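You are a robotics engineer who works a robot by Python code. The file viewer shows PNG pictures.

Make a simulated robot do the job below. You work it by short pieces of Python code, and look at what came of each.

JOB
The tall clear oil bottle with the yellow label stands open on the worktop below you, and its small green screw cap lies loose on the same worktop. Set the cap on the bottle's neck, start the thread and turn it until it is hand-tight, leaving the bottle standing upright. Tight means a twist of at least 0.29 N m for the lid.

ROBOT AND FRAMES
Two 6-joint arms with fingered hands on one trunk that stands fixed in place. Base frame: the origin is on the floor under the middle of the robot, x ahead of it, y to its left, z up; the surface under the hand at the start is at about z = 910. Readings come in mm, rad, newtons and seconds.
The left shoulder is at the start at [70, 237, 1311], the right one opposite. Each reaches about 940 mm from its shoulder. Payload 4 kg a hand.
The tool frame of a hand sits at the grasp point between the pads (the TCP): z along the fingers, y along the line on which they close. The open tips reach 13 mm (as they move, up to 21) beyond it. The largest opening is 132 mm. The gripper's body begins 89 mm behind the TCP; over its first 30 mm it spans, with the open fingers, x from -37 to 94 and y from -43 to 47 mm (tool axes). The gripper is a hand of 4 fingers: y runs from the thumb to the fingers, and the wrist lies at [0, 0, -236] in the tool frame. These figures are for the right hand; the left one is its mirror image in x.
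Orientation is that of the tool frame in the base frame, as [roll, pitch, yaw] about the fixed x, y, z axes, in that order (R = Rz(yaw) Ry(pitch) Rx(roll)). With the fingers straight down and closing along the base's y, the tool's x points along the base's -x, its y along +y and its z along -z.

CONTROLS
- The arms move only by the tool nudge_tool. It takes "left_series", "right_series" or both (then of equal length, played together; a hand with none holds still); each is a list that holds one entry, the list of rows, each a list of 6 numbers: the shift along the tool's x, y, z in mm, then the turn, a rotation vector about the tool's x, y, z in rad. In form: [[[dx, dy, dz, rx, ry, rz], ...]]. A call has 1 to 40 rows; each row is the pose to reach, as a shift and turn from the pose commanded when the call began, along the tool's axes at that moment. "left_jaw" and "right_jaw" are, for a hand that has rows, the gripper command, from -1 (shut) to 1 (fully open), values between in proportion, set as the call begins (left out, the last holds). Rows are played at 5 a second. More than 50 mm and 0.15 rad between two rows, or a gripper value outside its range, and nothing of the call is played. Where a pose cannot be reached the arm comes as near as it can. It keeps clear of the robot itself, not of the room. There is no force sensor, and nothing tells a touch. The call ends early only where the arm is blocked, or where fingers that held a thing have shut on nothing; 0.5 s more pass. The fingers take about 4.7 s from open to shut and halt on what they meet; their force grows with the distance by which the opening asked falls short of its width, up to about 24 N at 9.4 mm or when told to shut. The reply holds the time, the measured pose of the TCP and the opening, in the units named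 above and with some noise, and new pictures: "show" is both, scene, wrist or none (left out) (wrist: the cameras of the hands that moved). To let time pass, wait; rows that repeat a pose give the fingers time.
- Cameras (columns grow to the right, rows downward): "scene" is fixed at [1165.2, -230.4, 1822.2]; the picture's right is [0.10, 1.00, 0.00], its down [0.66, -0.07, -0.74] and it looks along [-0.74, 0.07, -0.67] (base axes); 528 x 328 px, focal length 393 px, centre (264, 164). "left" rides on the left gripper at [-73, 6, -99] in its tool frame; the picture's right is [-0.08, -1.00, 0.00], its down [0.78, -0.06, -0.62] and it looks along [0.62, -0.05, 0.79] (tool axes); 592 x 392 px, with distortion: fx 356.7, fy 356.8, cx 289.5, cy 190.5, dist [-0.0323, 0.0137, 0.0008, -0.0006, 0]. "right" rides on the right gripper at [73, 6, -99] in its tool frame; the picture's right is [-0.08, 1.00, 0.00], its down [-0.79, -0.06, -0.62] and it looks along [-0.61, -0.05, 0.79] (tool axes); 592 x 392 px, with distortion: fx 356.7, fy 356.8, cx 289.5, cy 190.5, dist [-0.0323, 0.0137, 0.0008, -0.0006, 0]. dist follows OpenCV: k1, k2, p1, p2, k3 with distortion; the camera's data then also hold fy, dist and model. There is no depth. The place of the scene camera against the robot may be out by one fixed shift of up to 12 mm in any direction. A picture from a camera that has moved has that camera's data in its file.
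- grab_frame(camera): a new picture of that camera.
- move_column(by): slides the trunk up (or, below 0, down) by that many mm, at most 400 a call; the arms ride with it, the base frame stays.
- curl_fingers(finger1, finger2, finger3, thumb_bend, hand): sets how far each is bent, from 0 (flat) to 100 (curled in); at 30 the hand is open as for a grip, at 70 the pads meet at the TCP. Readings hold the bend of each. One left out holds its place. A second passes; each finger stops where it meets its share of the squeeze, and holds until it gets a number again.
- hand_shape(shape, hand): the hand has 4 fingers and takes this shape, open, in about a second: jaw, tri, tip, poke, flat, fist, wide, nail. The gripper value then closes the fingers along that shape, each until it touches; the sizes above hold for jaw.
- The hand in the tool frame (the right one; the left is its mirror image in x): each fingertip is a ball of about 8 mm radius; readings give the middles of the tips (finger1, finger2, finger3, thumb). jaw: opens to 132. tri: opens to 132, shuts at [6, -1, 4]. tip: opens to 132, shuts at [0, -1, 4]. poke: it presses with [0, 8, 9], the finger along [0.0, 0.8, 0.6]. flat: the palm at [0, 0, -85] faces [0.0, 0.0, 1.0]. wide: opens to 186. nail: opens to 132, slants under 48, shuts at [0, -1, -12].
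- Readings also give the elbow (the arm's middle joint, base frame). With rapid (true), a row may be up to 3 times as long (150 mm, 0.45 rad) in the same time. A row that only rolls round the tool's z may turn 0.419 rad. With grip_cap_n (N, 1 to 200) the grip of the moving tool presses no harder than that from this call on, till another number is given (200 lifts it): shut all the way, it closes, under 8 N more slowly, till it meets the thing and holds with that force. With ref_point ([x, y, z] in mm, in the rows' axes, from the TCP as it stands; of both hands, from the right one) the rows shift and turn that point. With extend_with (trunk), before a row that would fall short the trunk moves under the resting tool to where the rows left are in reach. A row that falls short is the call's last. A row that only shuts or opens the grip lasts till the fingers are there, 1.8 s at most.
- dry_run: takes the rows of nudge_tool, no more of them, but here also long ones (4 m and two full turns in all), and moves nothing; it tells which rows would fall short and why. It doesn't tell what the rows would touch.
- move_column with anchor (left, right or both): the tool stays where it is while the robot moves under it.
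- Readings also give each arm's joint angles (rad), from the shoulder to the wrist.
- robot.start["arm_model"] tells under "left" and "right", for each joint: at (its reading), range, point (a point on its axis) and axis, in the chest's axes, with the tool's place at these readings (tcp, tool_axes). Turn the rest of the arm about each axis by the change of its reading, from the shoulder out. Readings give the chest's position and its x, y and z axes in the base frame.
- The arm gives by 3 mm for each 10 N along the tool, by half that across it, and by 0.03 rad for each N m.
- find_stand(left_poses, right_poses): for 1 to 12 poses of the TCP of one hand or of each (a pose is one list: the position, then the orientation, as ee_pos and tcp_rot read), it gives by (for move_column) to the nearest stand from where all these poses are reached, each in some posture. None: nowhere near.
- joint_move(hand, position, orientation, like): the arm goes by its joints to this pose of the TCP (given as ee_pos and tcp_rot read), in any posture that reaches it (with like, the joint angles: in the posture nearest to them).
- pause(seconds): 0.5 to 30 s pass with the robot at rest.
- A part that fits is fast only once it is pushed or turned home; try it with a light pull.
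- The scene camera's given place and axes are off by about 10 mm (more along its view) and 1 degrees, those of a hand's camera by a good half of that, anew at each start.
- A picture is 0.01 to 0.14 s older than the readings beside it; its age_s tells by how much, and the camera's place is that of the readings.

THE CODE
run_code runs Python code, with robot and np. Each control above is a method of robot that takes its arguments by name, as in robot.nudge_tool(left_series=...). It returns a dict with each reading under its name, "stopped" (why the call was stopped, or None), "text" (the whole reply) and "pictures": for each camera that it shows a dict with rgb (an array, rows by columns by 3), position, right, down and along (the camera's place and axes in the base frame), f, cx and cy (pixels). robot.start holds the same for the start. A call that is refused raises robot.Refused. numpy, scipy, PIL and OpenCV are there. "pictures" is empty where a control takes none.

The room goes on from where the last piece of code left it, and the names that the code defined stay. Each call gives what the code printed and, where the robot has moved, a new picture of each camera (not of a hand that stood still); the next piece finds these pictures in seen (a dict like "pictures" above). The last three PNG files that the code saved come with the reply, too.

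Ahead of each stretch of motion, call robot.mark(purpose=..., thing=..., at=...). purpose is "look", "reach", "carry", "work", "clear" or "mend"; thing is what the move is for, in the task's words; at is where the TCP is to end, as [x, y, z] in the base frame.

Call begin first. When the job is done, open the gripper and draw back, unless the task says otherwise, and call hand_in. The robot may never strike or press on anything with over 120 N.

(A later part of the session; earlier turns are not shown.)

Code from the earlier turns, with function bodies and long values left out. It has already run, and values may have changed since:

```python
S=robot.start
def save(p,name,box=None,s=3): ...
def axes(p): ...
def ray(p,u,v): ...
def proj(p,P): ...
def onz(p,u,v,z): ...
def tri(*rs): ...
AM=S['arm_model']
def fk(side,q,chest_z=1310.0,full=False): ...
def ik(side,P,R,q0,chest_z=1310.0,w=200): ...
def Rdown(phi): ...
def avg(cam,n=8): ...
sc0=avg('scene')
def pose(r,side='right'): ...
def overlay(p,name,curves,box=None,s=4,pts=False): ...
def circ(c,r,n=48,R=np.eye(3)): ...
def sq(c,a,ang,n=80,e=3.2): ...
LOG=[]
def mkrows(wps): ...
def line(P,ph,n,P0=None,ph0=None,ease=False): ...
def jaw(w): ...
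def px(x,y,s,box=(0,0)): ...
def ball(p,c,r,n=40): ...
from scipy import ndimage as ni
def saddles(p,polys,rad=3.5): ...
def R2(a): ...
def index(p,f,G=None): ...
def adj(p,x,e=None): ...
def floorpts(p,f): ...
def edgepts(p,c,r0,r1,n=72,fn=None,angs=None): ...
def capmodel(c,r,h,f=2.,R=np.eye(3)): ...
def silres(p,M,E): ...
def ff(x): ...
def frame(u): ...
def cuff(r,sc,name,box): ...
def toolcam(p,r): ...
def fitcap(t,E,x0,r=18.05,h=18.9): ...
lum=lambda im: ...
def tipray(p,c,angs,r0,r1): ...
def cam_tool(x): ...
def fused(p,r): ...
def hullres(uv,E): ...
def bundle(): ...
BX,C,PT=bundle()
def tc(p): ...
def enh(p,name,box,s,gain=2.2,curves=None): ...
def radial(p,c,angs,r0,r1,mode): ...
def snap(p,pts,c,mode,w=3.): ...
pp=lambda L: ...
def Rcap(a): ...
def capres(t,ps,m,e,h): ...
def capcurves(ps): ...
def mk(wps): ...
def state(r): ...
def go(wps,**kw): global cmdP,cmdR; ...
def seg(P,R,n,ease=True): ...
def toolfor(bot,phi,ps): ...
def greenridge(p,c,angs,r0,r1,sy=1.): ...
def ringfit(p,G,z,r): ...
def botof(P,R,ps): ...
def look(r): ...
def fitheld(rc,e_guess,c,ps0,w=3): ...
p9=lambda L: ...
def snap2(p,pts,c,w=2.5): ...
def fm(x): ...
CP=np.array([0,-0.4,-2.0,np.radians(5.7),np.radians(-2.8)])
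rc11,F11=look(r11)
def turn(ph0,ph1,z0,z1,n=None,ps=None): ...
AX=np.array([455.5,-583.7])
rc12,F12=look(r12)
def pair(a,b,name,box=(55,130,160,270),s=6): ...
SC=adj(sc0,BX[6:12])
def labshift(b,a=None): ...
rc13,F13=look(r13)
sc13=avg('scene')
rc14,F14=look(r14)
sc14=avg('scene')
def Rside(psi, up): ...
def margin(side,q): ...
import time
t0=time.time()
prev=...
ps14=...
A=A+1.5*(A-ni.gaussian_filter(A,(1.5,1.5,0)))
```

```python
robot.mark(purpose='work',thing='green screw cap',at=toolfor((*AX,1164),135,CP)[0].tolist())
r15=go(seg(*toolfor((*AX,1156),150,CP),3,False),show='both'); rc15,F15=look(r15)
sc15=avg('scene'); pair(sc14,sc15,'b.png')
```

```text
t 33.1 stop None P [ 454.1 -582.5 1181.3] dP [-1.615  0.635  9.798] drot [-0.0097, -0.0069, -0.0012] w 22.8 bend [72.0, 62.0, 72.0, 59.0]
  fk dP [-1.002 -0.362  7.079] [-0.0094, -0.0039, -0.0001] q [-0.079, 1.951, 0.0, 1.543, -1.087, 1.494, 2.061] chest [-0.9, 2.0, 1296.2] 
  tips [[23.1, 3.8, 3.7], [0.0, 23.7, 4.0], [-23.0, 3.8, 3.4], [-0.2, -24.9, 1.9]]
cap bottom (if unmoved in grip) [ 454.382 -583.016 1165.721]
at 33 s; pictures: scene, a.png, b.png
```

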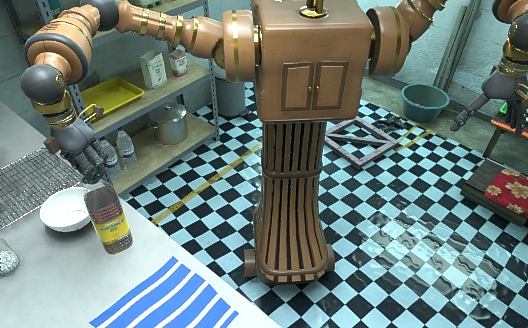

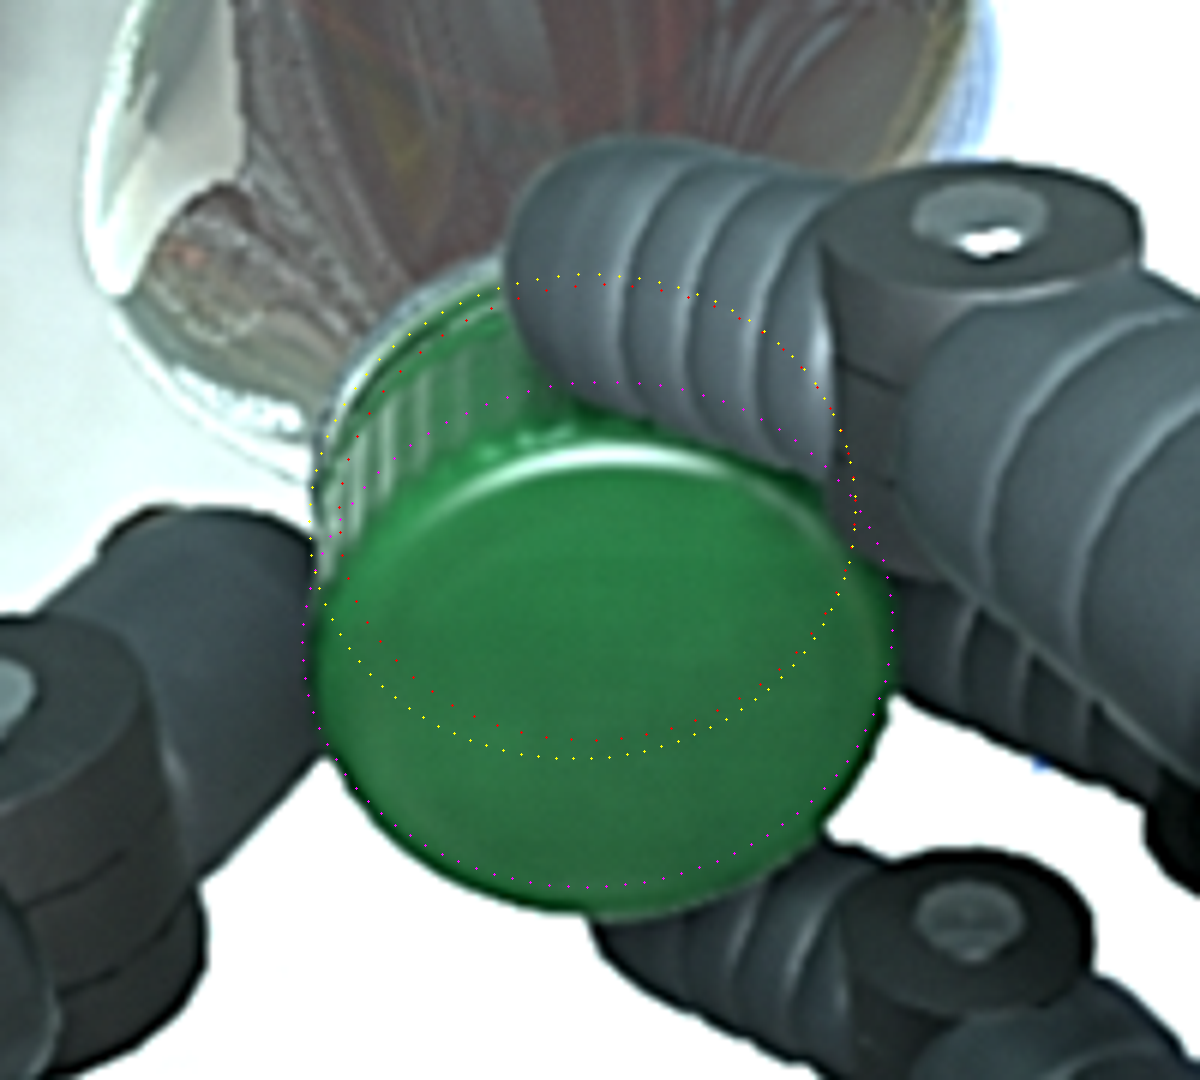

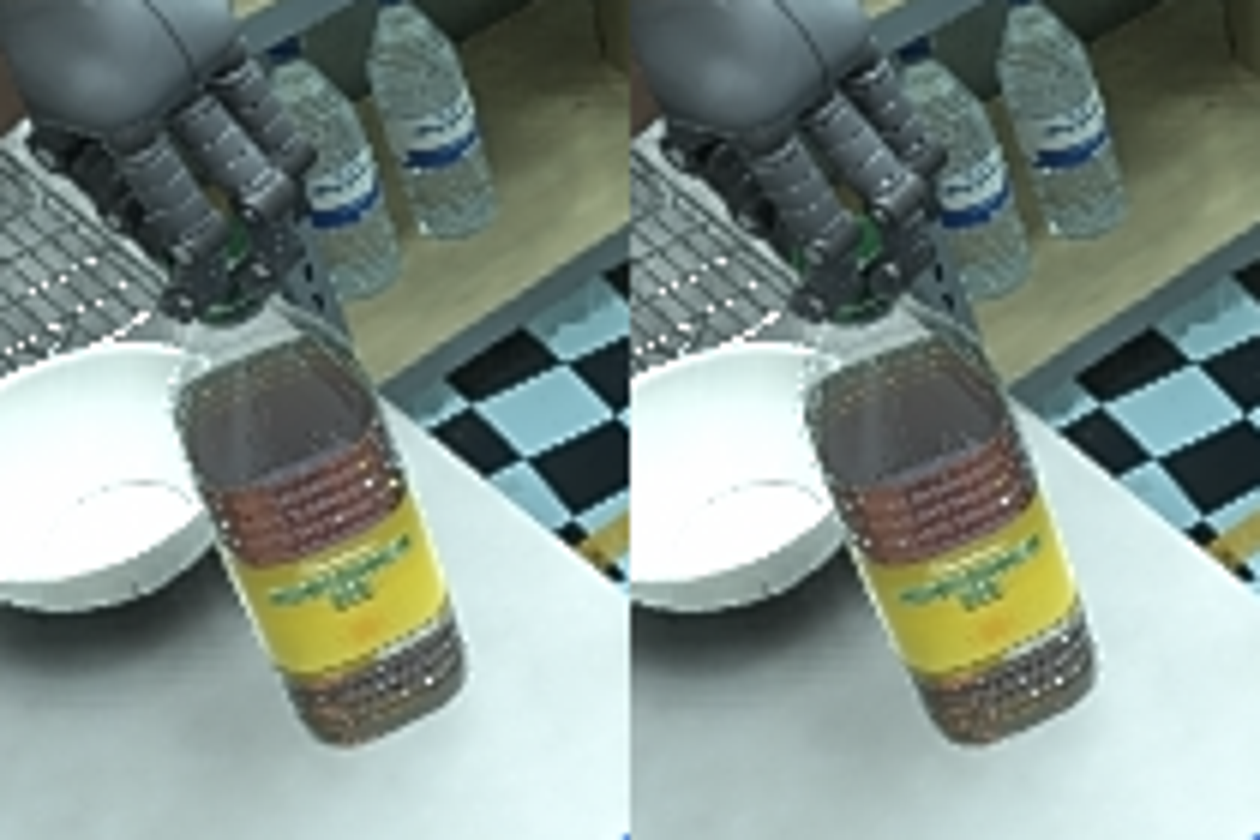

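```python
def labelpts(ang):
    th=np.radians(np.arange(45,136,2.)); e=3.6; a=38.
    r=a/(np.abs(np.cos(th))**e+np.abs(np.sin(th))**e)**(1/e)
    return np.array([[454.5+r_*np.cos(t_+np.radians(ang)),-583+r_*np.sin(t_+np.radians(ang)),z] for r_,t_ in zip(r,th) for z in np.arange(974,1040,1.5)])
def samp(p,ang):
    uv=proj(SC,labelpts(ang)); im=np.asarray(p['rgb'],float)
    a=np.array([ni.map_coordinates(im[...,k],uv[:,::-1].T,order=3) for k in range(3)]); f=(a[0]-a[1])/(a[0]+a[1]+20); return (f-f.mean())/f.std()
def botang(p,ref=None,rng=(-115,-20)):
    A=samp(sc14,-64); an=np.arange(rng[0],rng[1],2.); c=[A@samp(p,a)/len(A) for a in an]; a0=an[np.argmax(c)]
    an=np.arange(a0-2,a0+2.1,.25); c=[A@samp(p,a)/len(A) for a in an]; return an[np.argmax(c)],round(max(c),3)
print('start',botang(sc0),'before',botang(sc15))
r16=go(turn(150,134,1156,1155.8,4),show='both'); phi=134.; rc16,F16=look(r16)
sc16=avg('scene'); pair(sc15,sc16,'b.png'); print('after',botang(sc16))
```

```text
start (np.float64(-29.5), np.float64(0.965)) before (np.float64(-64.5), np.float64(0.998))
t 34.4 stop None P [ 454.4 -580.9 1180.4] dP [-1.462  2.316  9.098] drot [-0.0013, -0.0027, 0.0008] w 23.2 bend [72.0, 61.0, 72.0, 59.0]
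  fk dP [-0.334  0.799  7.133] [0.0006, -0.0014, 0.0002] q [-0.033, 1.909, 0.0, 1.562, -1.127, 1.503, 2.36] chest [-1.4, 2.4, 1296.1] 
  tips [[23.1, 3.8, 3.7], [0.0, 23.7, 4.0], [-23.0, 3.8, 3.4], [0.4, -23.3, 1.7]]
cap bottom (if unmoved in grip) [ 454.219 -581.002 1164.64 ]
after (np.float64(-72.75), np.float64(0.97))
at 34 s; pictures: scene, right, a.png, b.png
```

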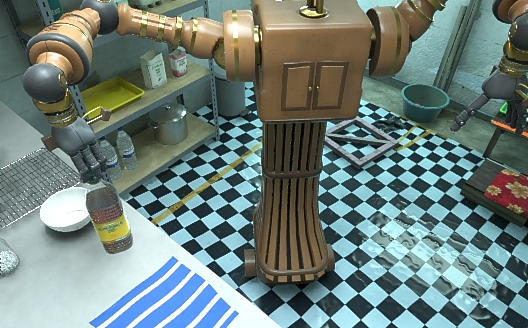

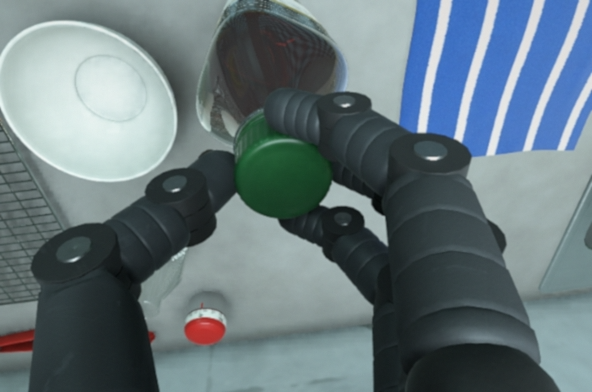

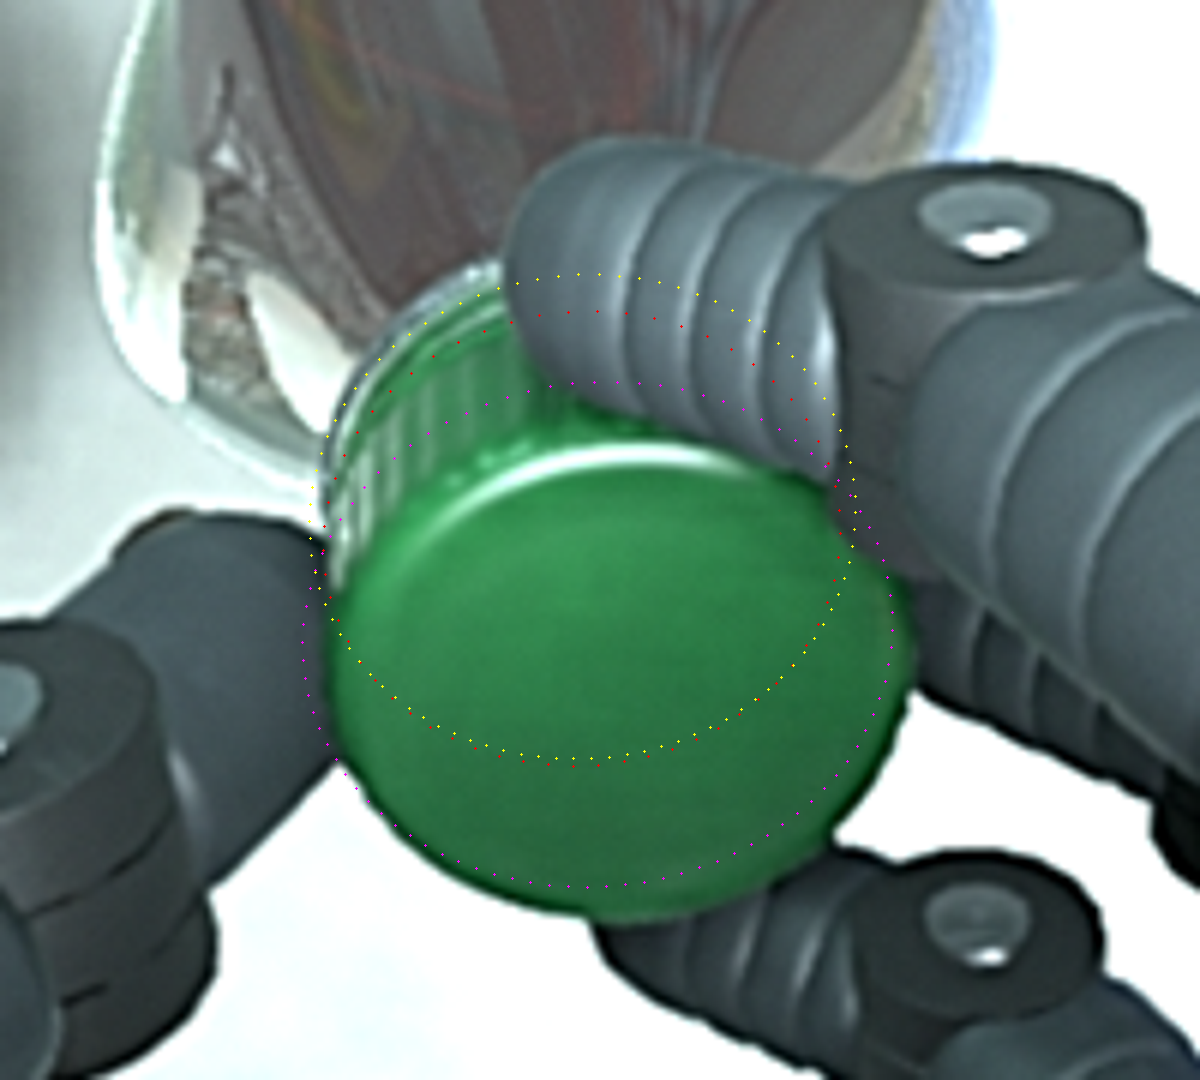

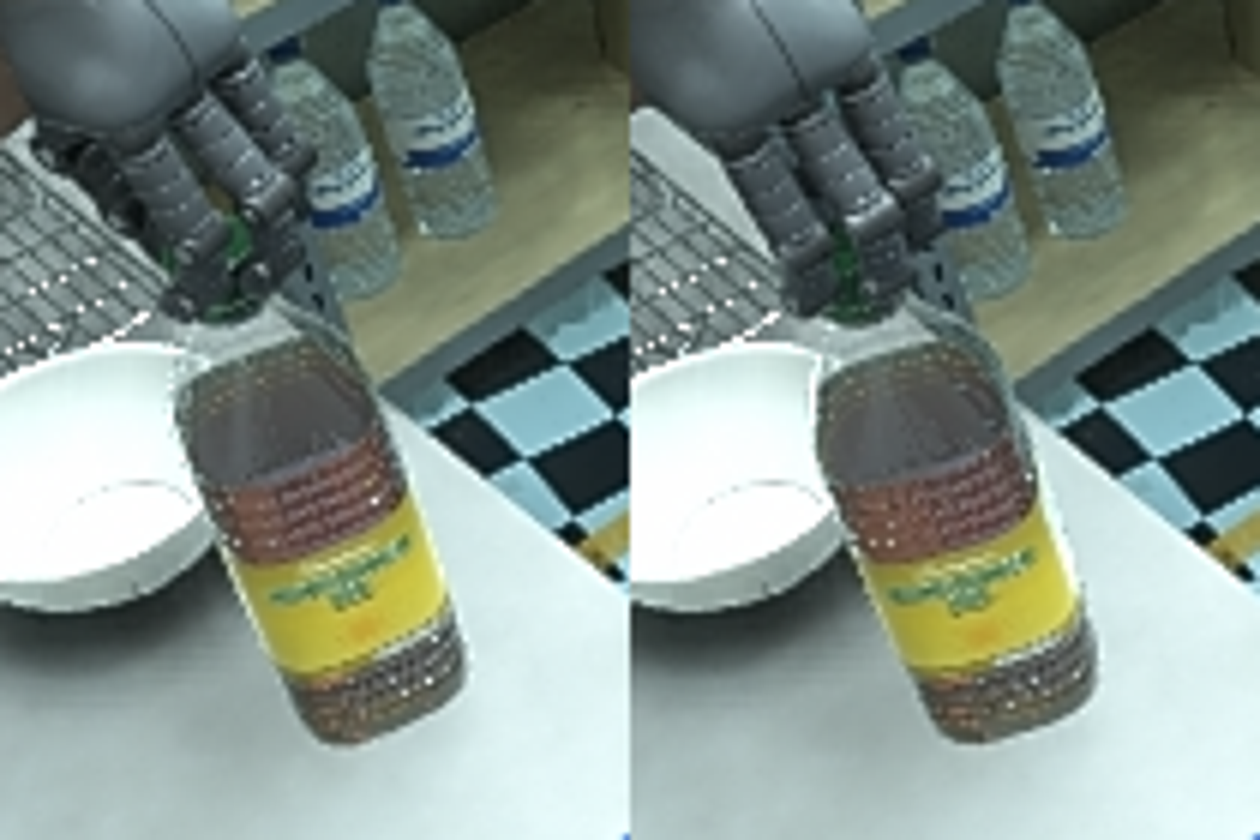

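```python
AX=AX+[1.0,-1.8]
robot.mark(purpose='work',thing='green screw cap',at=toolfor((*AX,1164),120,CP)[0].tolist())
r17=go(seg(*toolfor((*AX,1148),134,CP),4,False),show='both'); rc17,F17=look(r17)
sc17=avg('scene'); pair(sc16,sc17,'b.png'); print(botang(sc17), r17['chest axes'],r17['left_ee_pos'])
```

```text
t 35.4 stop None P [ 453.9 -580.7 1179.7] dP [-2.962  4.316 16.198] drot [-0.0021, -0.0076, -0.0034] w 23.6 bend [72.0, 61.0, 72.0, 59.0]
  fk dP [-0.101 -0.217 12.034] [0.001, -0.0053, -0.0011] q [-0.038, 1.904, 0.0, 1.555, -1.131, 1.497, 2.354] chest [-3.4, 4.2, 1296.2] 
  tips [[23.1, 3.8, 3.7], [-0.5, 24.0, 3.4], [-23.0, 3.8, 3.4], [-0.2, -23.4, 0.4]]
cap bottom (if unmoved in grip) [ 453.845 -581.155 1164.016]
(np.float64(-73.75), np.float64(0.965)) [[1.0, 0.0, 0.0025], [0.0, 1.0, -0.0038], [-0.0025, 0.0038, 1.0]] [431.0, 374.1, 1247.0]
at 35 s; pictures: scene, a.png, b.png
```

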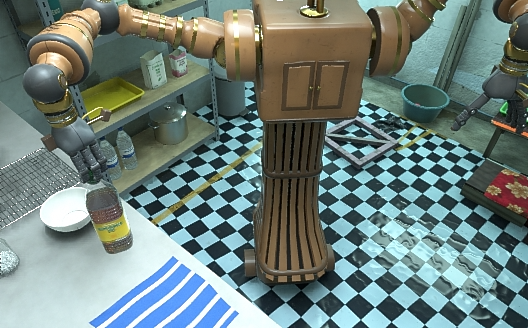

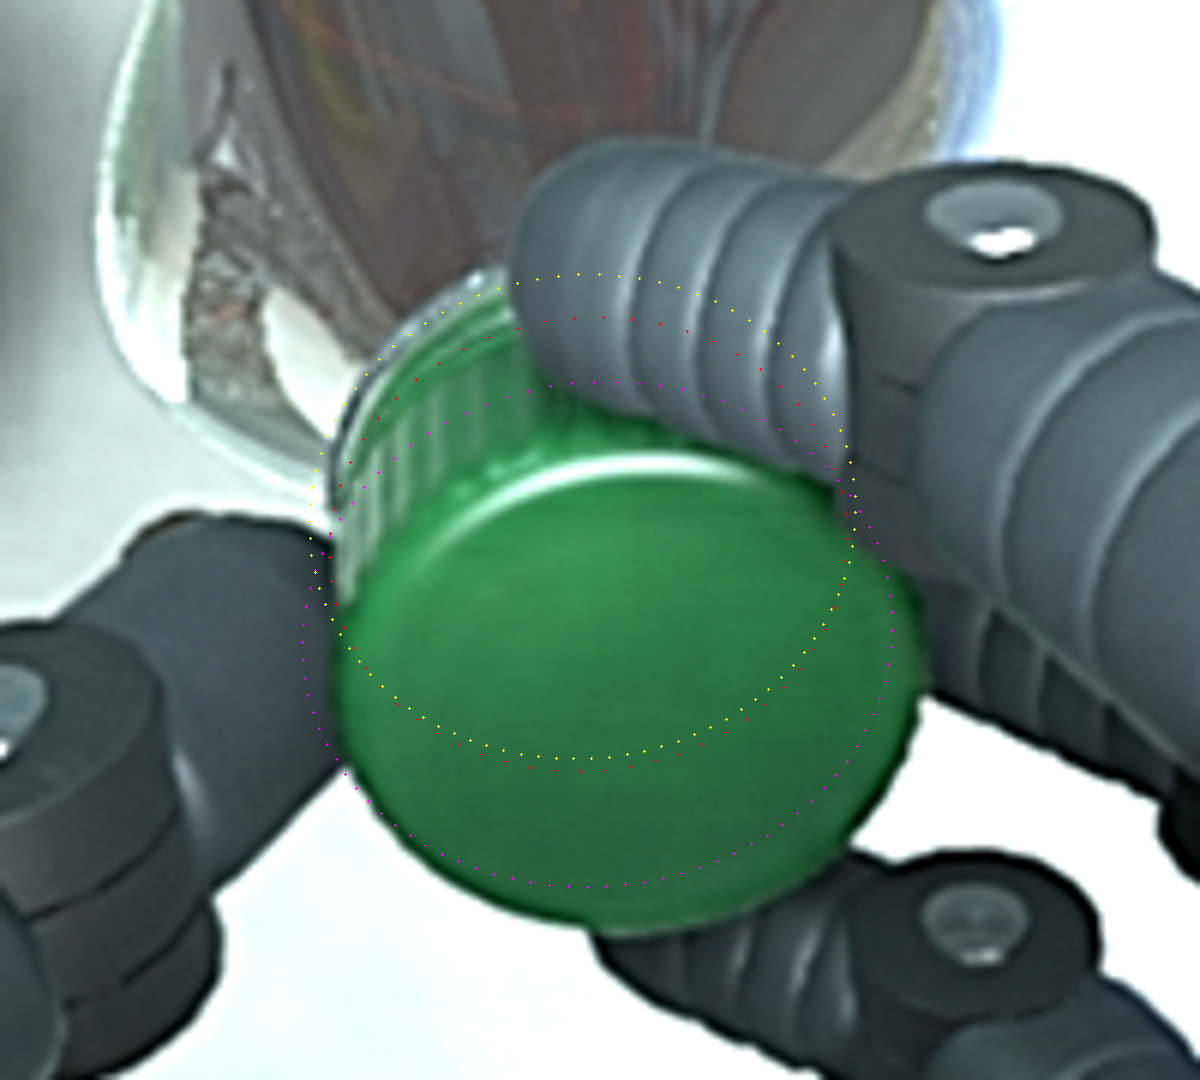

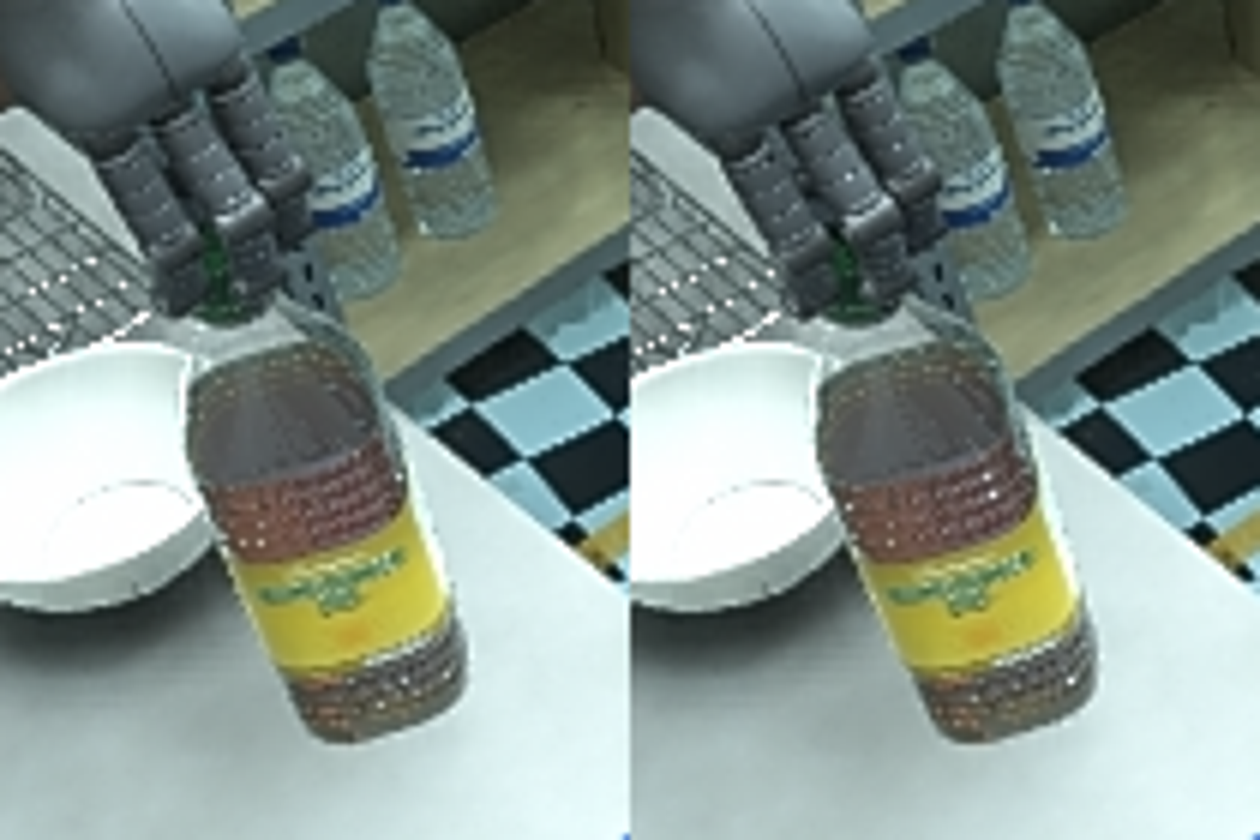

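```python
r18=go(turn(134,129,1148,1148,2),show='both'); phi=129.; rc18=avg('right'); sc18=avg('scene'); a18=botang(sc18); print(a18)
if a18[0]>-76.5:
    r19=go(turn(129,123,1148,1148,2),show='both'); phi=123.; rc19,F19=look(r19); sc19=avg('scene'); print(botang(sc19)); pair(sc17,sc19,'b.png')
else:
    look(r18); pair(sc17,sc18,'b.png')
```

```text
t 36.3 stop None P [ 454.9 -581.5 1178.2] dP [-2.003  3.55  14.698] drot [-0.0046, -0.0051, 0.001] w 23.5 bend [72.0, 61.0, 72.0, 59.0]
  fk dP [ 0.22  -0.333 11.555] [-0.0019, -0.0016, 0.0025] q [-0.03, 1.897, 0.0, 1.562, -1.145, 1.497, 2.445] chest [-2.2, 4.6, 1296.7] 
  tips [[23.3, 3.3, 3.3], [-0.5, 24.0, 3.4], [-23.0, 3.8, 3.4], [-0.2, -23.4, 0.4]]
(np.float64(-78.0), np.float64(0.94))
cap bottom (if unmoved in grip) [ 454.688 -581.892 1162.4  ]
at 36 s; pictures: scene, right, a.png, b.png
```

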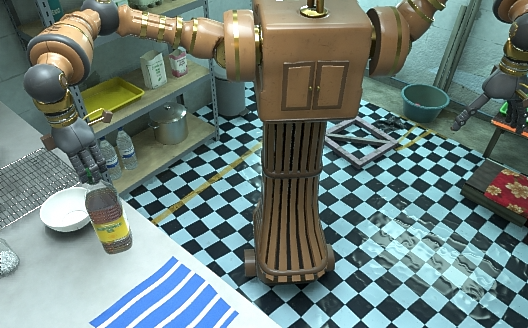

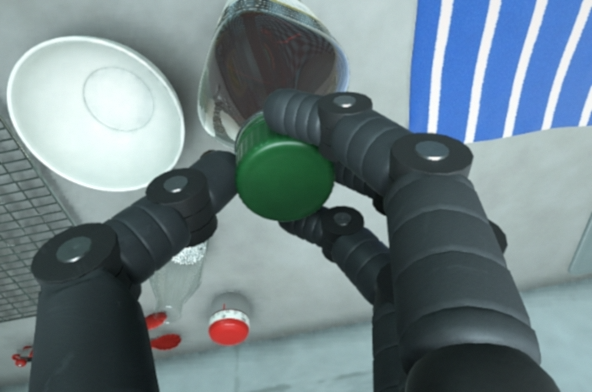

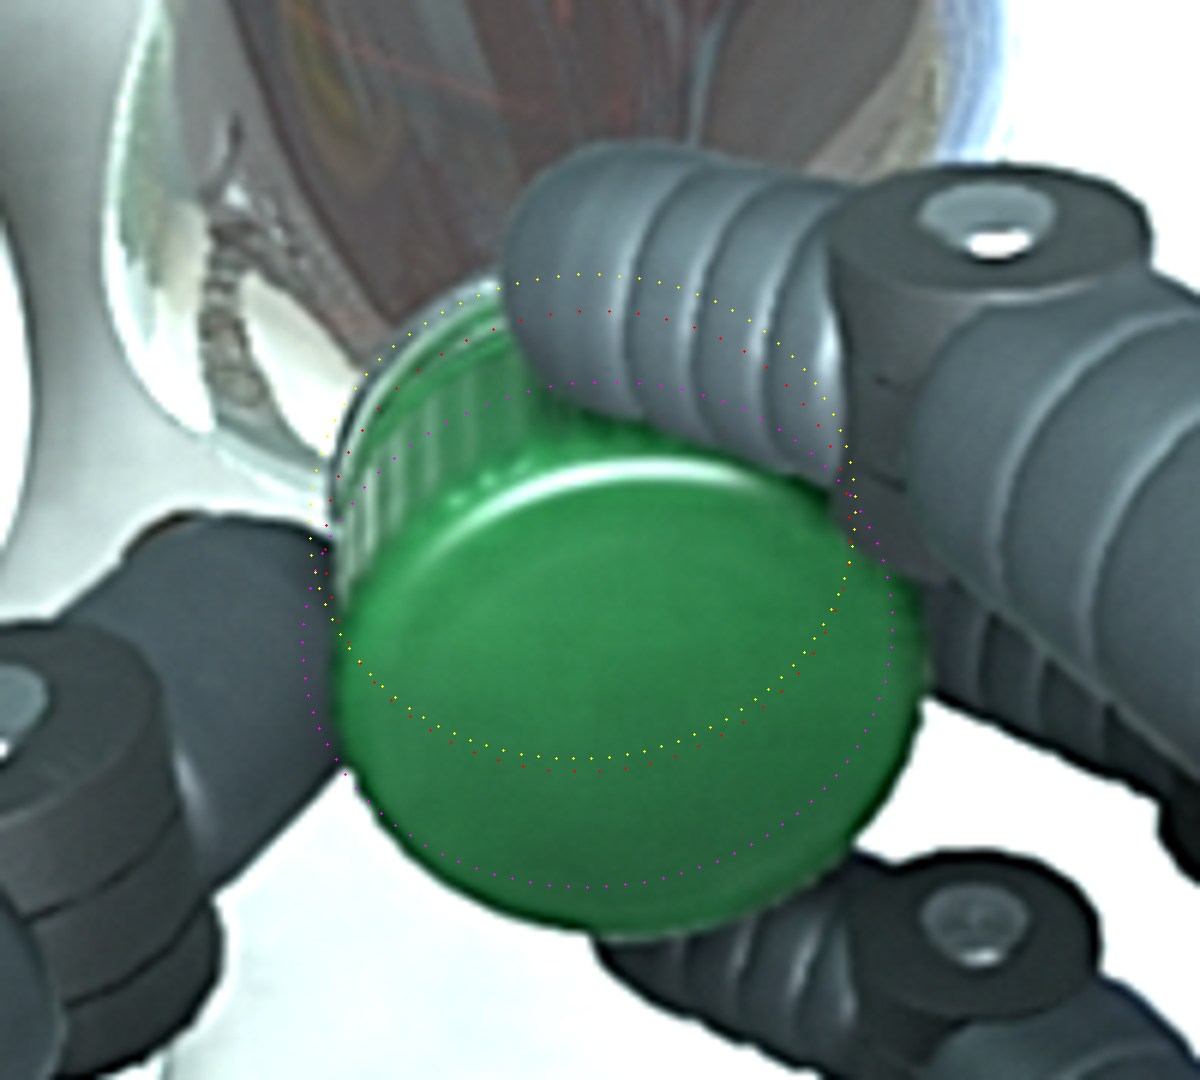

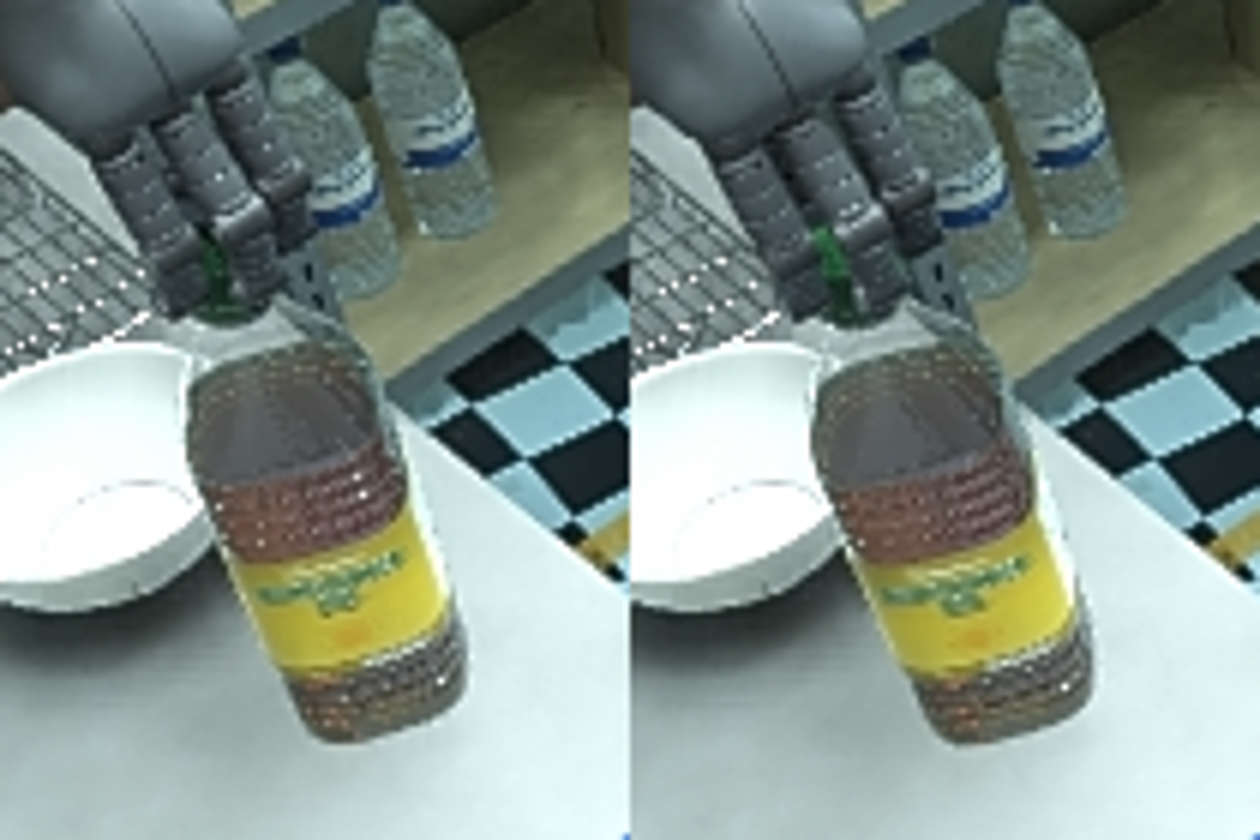

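```python
def outline(p,zs):
    im=np.asarray(p['rgb'],float); out=[]
    vd=np.array([454.5,-583])-SC['position'][:2]; vd/=np.linalg.norm(vd); n=np.array([vd[1],-vd[0]])
    for z in zs:
        row=[]
        for sg in(-1,1):
            rr=np.arange(30,54,.1); acc=0
            for dz_ in np.arange(-10,10.1,1):
                uv=proj(SC,np.c_[np.array([454.5,-583])+sg*rr[:,None]*n,np.full(len(rr),z+dz_)]); acc=acc+ni.map_coordinates(im[...,2],uv[:,::-1].T,order=1)
            d=ni.gaussian_filter1d(acc,10,order=1,mode='nearest'); row.append(sg*rr[d.argmax()])
        out.append((np.mean(row),row[1]-row[0]))
    return np.array(out)
def report(nm,p,ph):
    o=outline(p,(935,955,1065)); a=botang(p); print(nm,'hand',ph,'centre',o[:,0].round(1),'width',o[:,1].round(1),'label',a[0],'corrected',round(a[0]-np.degrees((o[:2,0].mean()*.5+o[2,0]*.5)/37),1))
for nm,p,ph in(('0',sc0,0),('13',sc13,214),('14',sc14,150),('15',sc15,150),('16',sc16,134),('17',sc17,134),('18',sc18,129)): report(nm,p,ph)
A=np.vstack([np.hstack([np.asarray(p['rgb'])[0:170,185:360] for p in ps]) for ps in((rc15,rc16),(rc17,rc18))]); A=A+1.*(A-ni.gaussian_filter(A,(1.5,1.5,0))); save({'rgb':np.clip(A*1.25,0,255)},'a.png',None,4)
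```

```text
0 hand 0 centre [0.3 0.8 0.5] width [87.7 89.2 86.8] label -29.5 corrected -30.3
13 hand 214 centre [0.4 0.7 0.3] width [87.4 88.9 86.9] label -30.0 corrected -30.6
14 hand 150 centre [1.6 1.1 1.5] width [78.8 76.4 78. ] label -64.0 corrected -66.2
15 hand 150 centre [1.7 1.3 1.6] width [79.1 76.6 77.7] label -64.5 corrected -66.8
16 hand 134 centre [2.1 0.3 1.1] width [79.6 76.3 76.3] label -72.75 corrected -74.5
17 hand 134 centre [2.9 0.  0.8] width [80.7 76.2 76.2] label -73.75 corrected -75.5
18 hand 129 centre [ 1.9 -1.4 -0.7] width [82.  75.2 76. ] label -78.0 corrected -77.7
at 36 s; pictures: a.png
```

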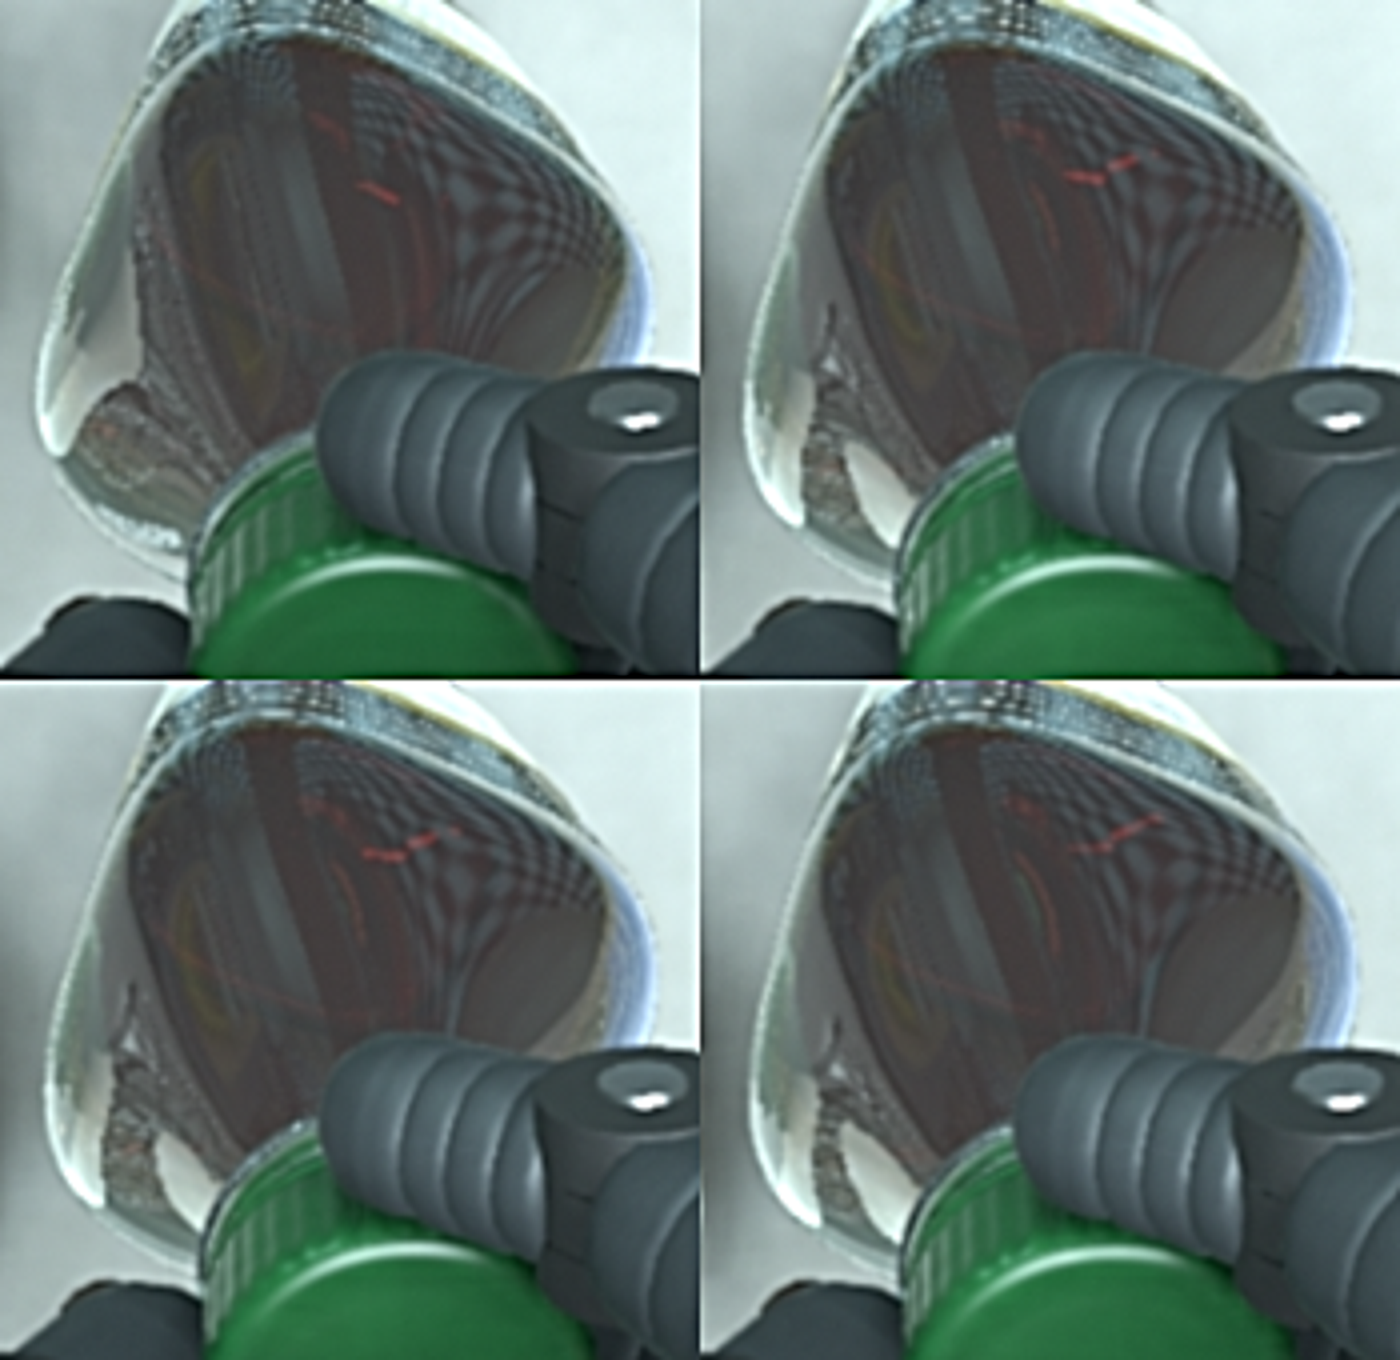

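```python
r19=go(turn(129,117,1148,1147.8,4),show='both'); phi=117.; rc19,F19=look(r19); sc19=avg('scene'); report('19',sc19,117); pair(sc18,sc19,'b.png')
A=np.hstack([np.asarray(p['rgb'])[0:225,185:360] for p in(rc18,rc19)]); A=A+1.*(A-ni.gaussian_filter(A,(1.5,1.5,0))); save({'rgb':np.clip(A*1.25,0,255)},'c.png',None,4)
```

```text
t 37.3 stop None P [ 455.5 -584.  1177.1] dP [-1.488  1.143 13.798] drot [-0.0051, -0.0049, 0.0064] w 23.6 bend [72.0, 61.0, 72.0, 59.0]
  fk dP [-0.747 -1.017 12.322] [-0.0039, -0.0035, 0.0077] q [0.028, 1.847, 0.0, 1.587, -1.21, 1.524, 2.677] chest [-2.9, 2.5, 1296.0] 
  tips [[23.3, 3.3, 3.3], [-0.5, 24.0, 3.4], [-23.0, 3.8, 3.4], [-0.2, -23.4, 0.4]]
cap bottom (if unmoved in grip) [ 455.031 -583.908 1161.687]
19 hand 117 centre [-0.5  0.2 -0.1] width [84.4 85.9 84.6] label -88.0 corrected -87.8
at 37 s; pictures: scene, right, a.png, b.png, c.png
```

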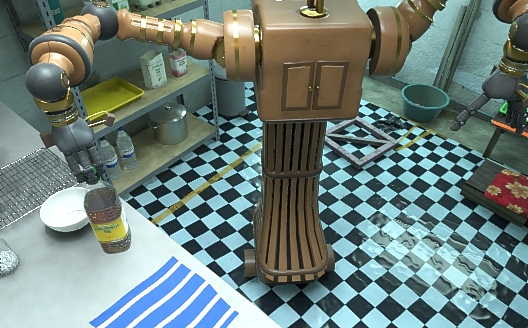

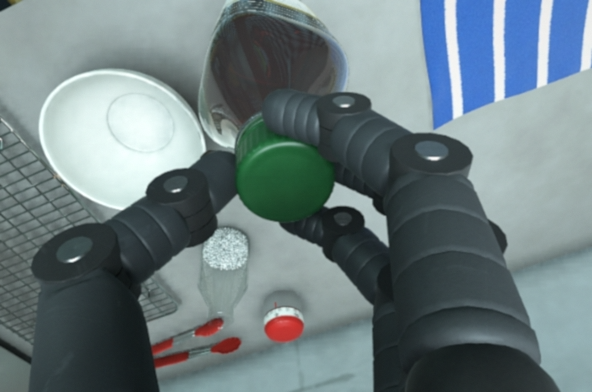

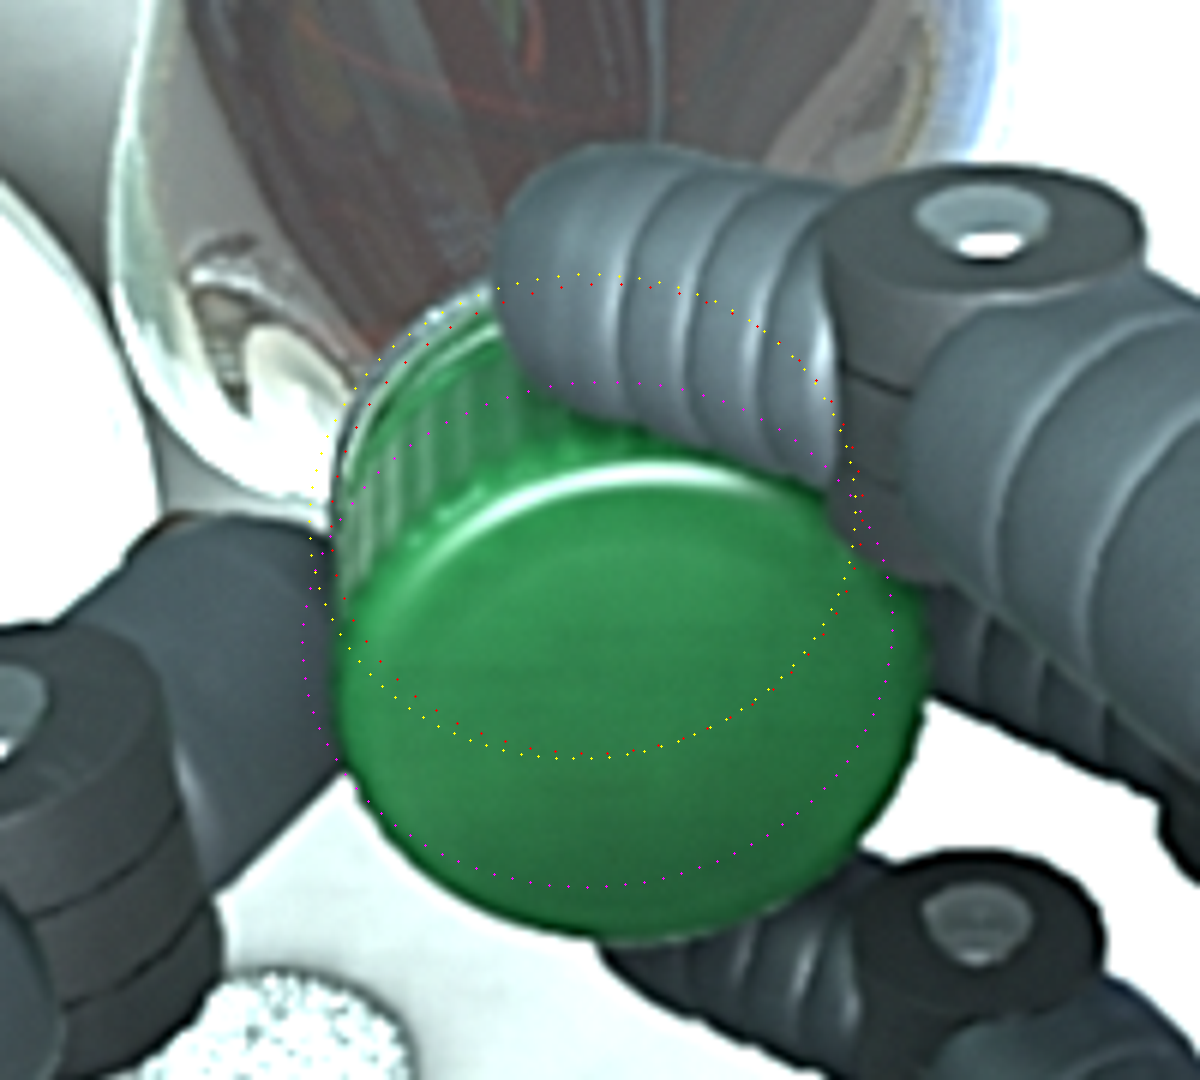

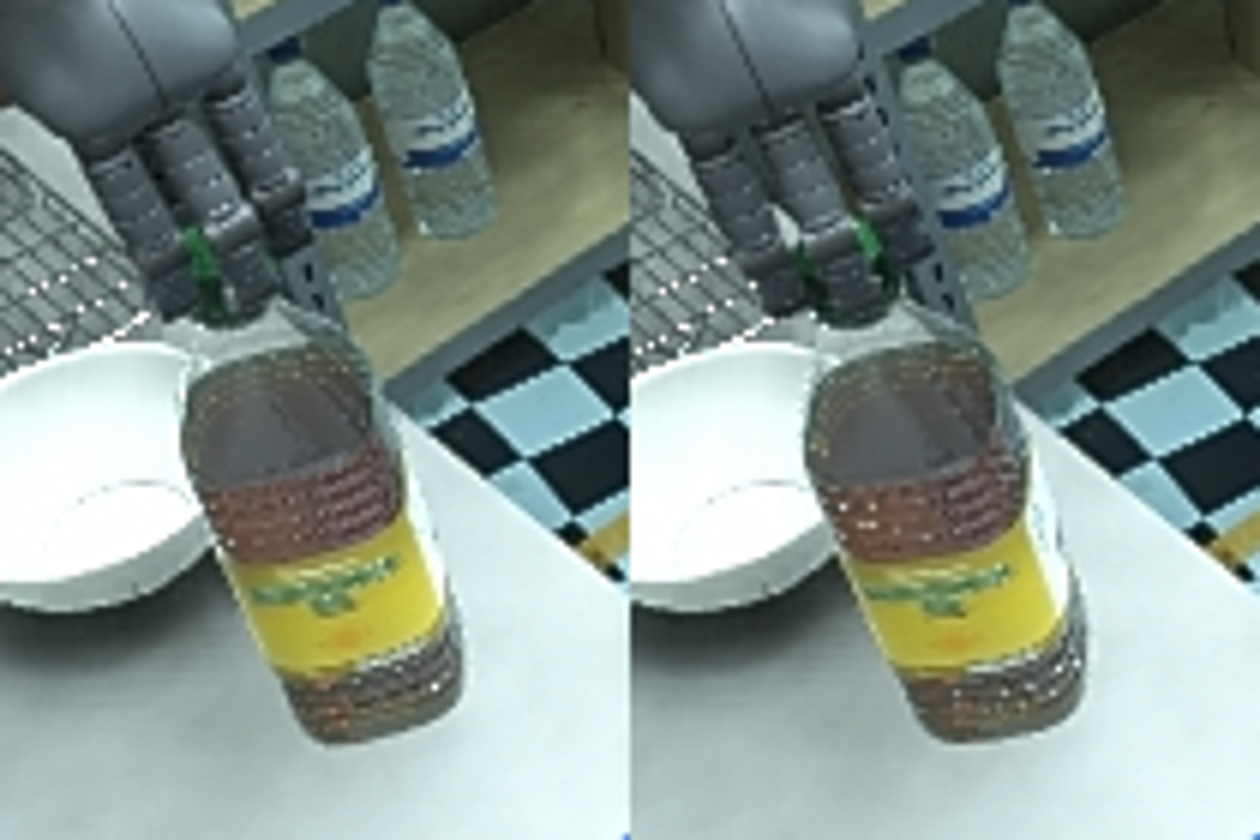

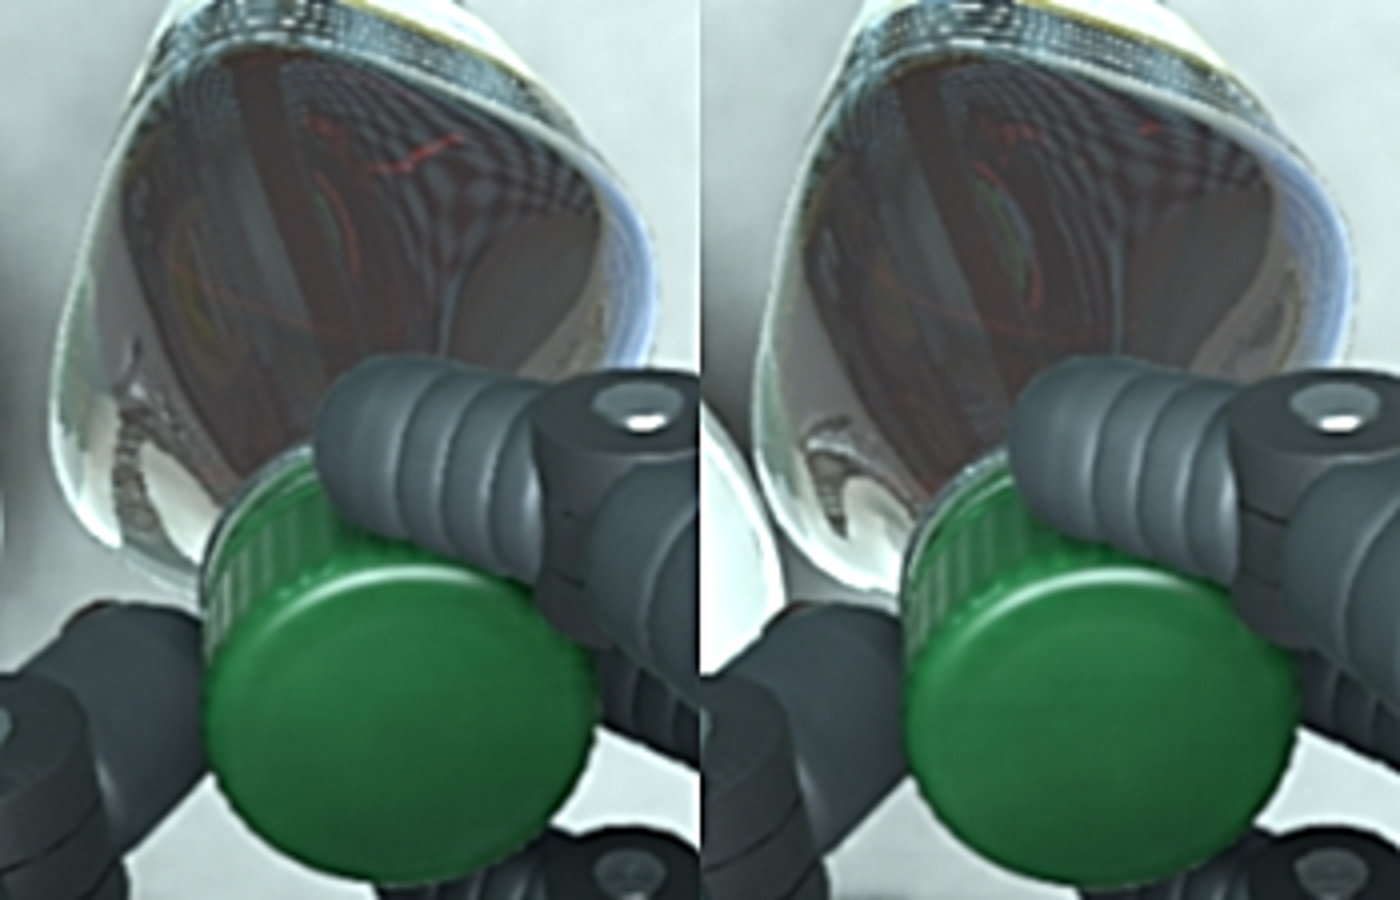

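```python
AX=AX+[0.5,0.2]
w=turn(117,103,1147.5,1146.5,5)
d=robot.dry_run(right_series=[mk(w)])['text']; print(d)
if d.startswith('every'):
    r20=go(w,show='both'); phi=103.; rc20,F20=look(r20); sc20=avg('scene'); report('20',sc20,103); pair(sc19,sc20,'b.png')
    A=np.hstack([np.asarray(p['rgb'])[0:225,185:360] for p in(rc19,rc20)]); A=A+1.*(A-ni.gaussian_filter(A,(1.5,1.5,0))); save({'rgb':np.clip(A*1.25,0,255)},'c.png',None,4)
```

```text
every row is in reach
right fingertips at the last pose, as now bent (base frame): [[455.0, -562.0, 1162.0], [481.0, -579.0, 1162.0], [467.0, -606.0, 1160.0], [435.0, -590.0, 1160.0]]
t 38.5 stop None P [ 454.3 -583.2 1177.4] dP [-3.26   1.872 15.398] drot [-0.002, -0.0036, 0.0077] w 23.6 bend [73.0, 61.0, 72.0, 59.0]
  fk dP [-1.198 -0.662 12.616] [-0.0006, -0.0041, 0.0087] q [0.084, 1.794, 0.0, 1.614, -1.278, 1.553, 2.95] chest [-3.3, 2.6, 1296.0] 
  tips [[23.1, 1.9, 2.0], [-0.5, 24.0, 3.4], [-23.0, 3.8, 3.4], [-0.2, -23.4, 0.4]]
cap bottom (if unmoved in grip) [ 454.065 -583.173 1161.97 ]
20 hand 103 centre [0.5 0.9 0.8] width [85.6 87.  85.8] label -92.5 corrected -93.7
at 38 s; pictures: scene, right, a.png, b.png, c.png
```

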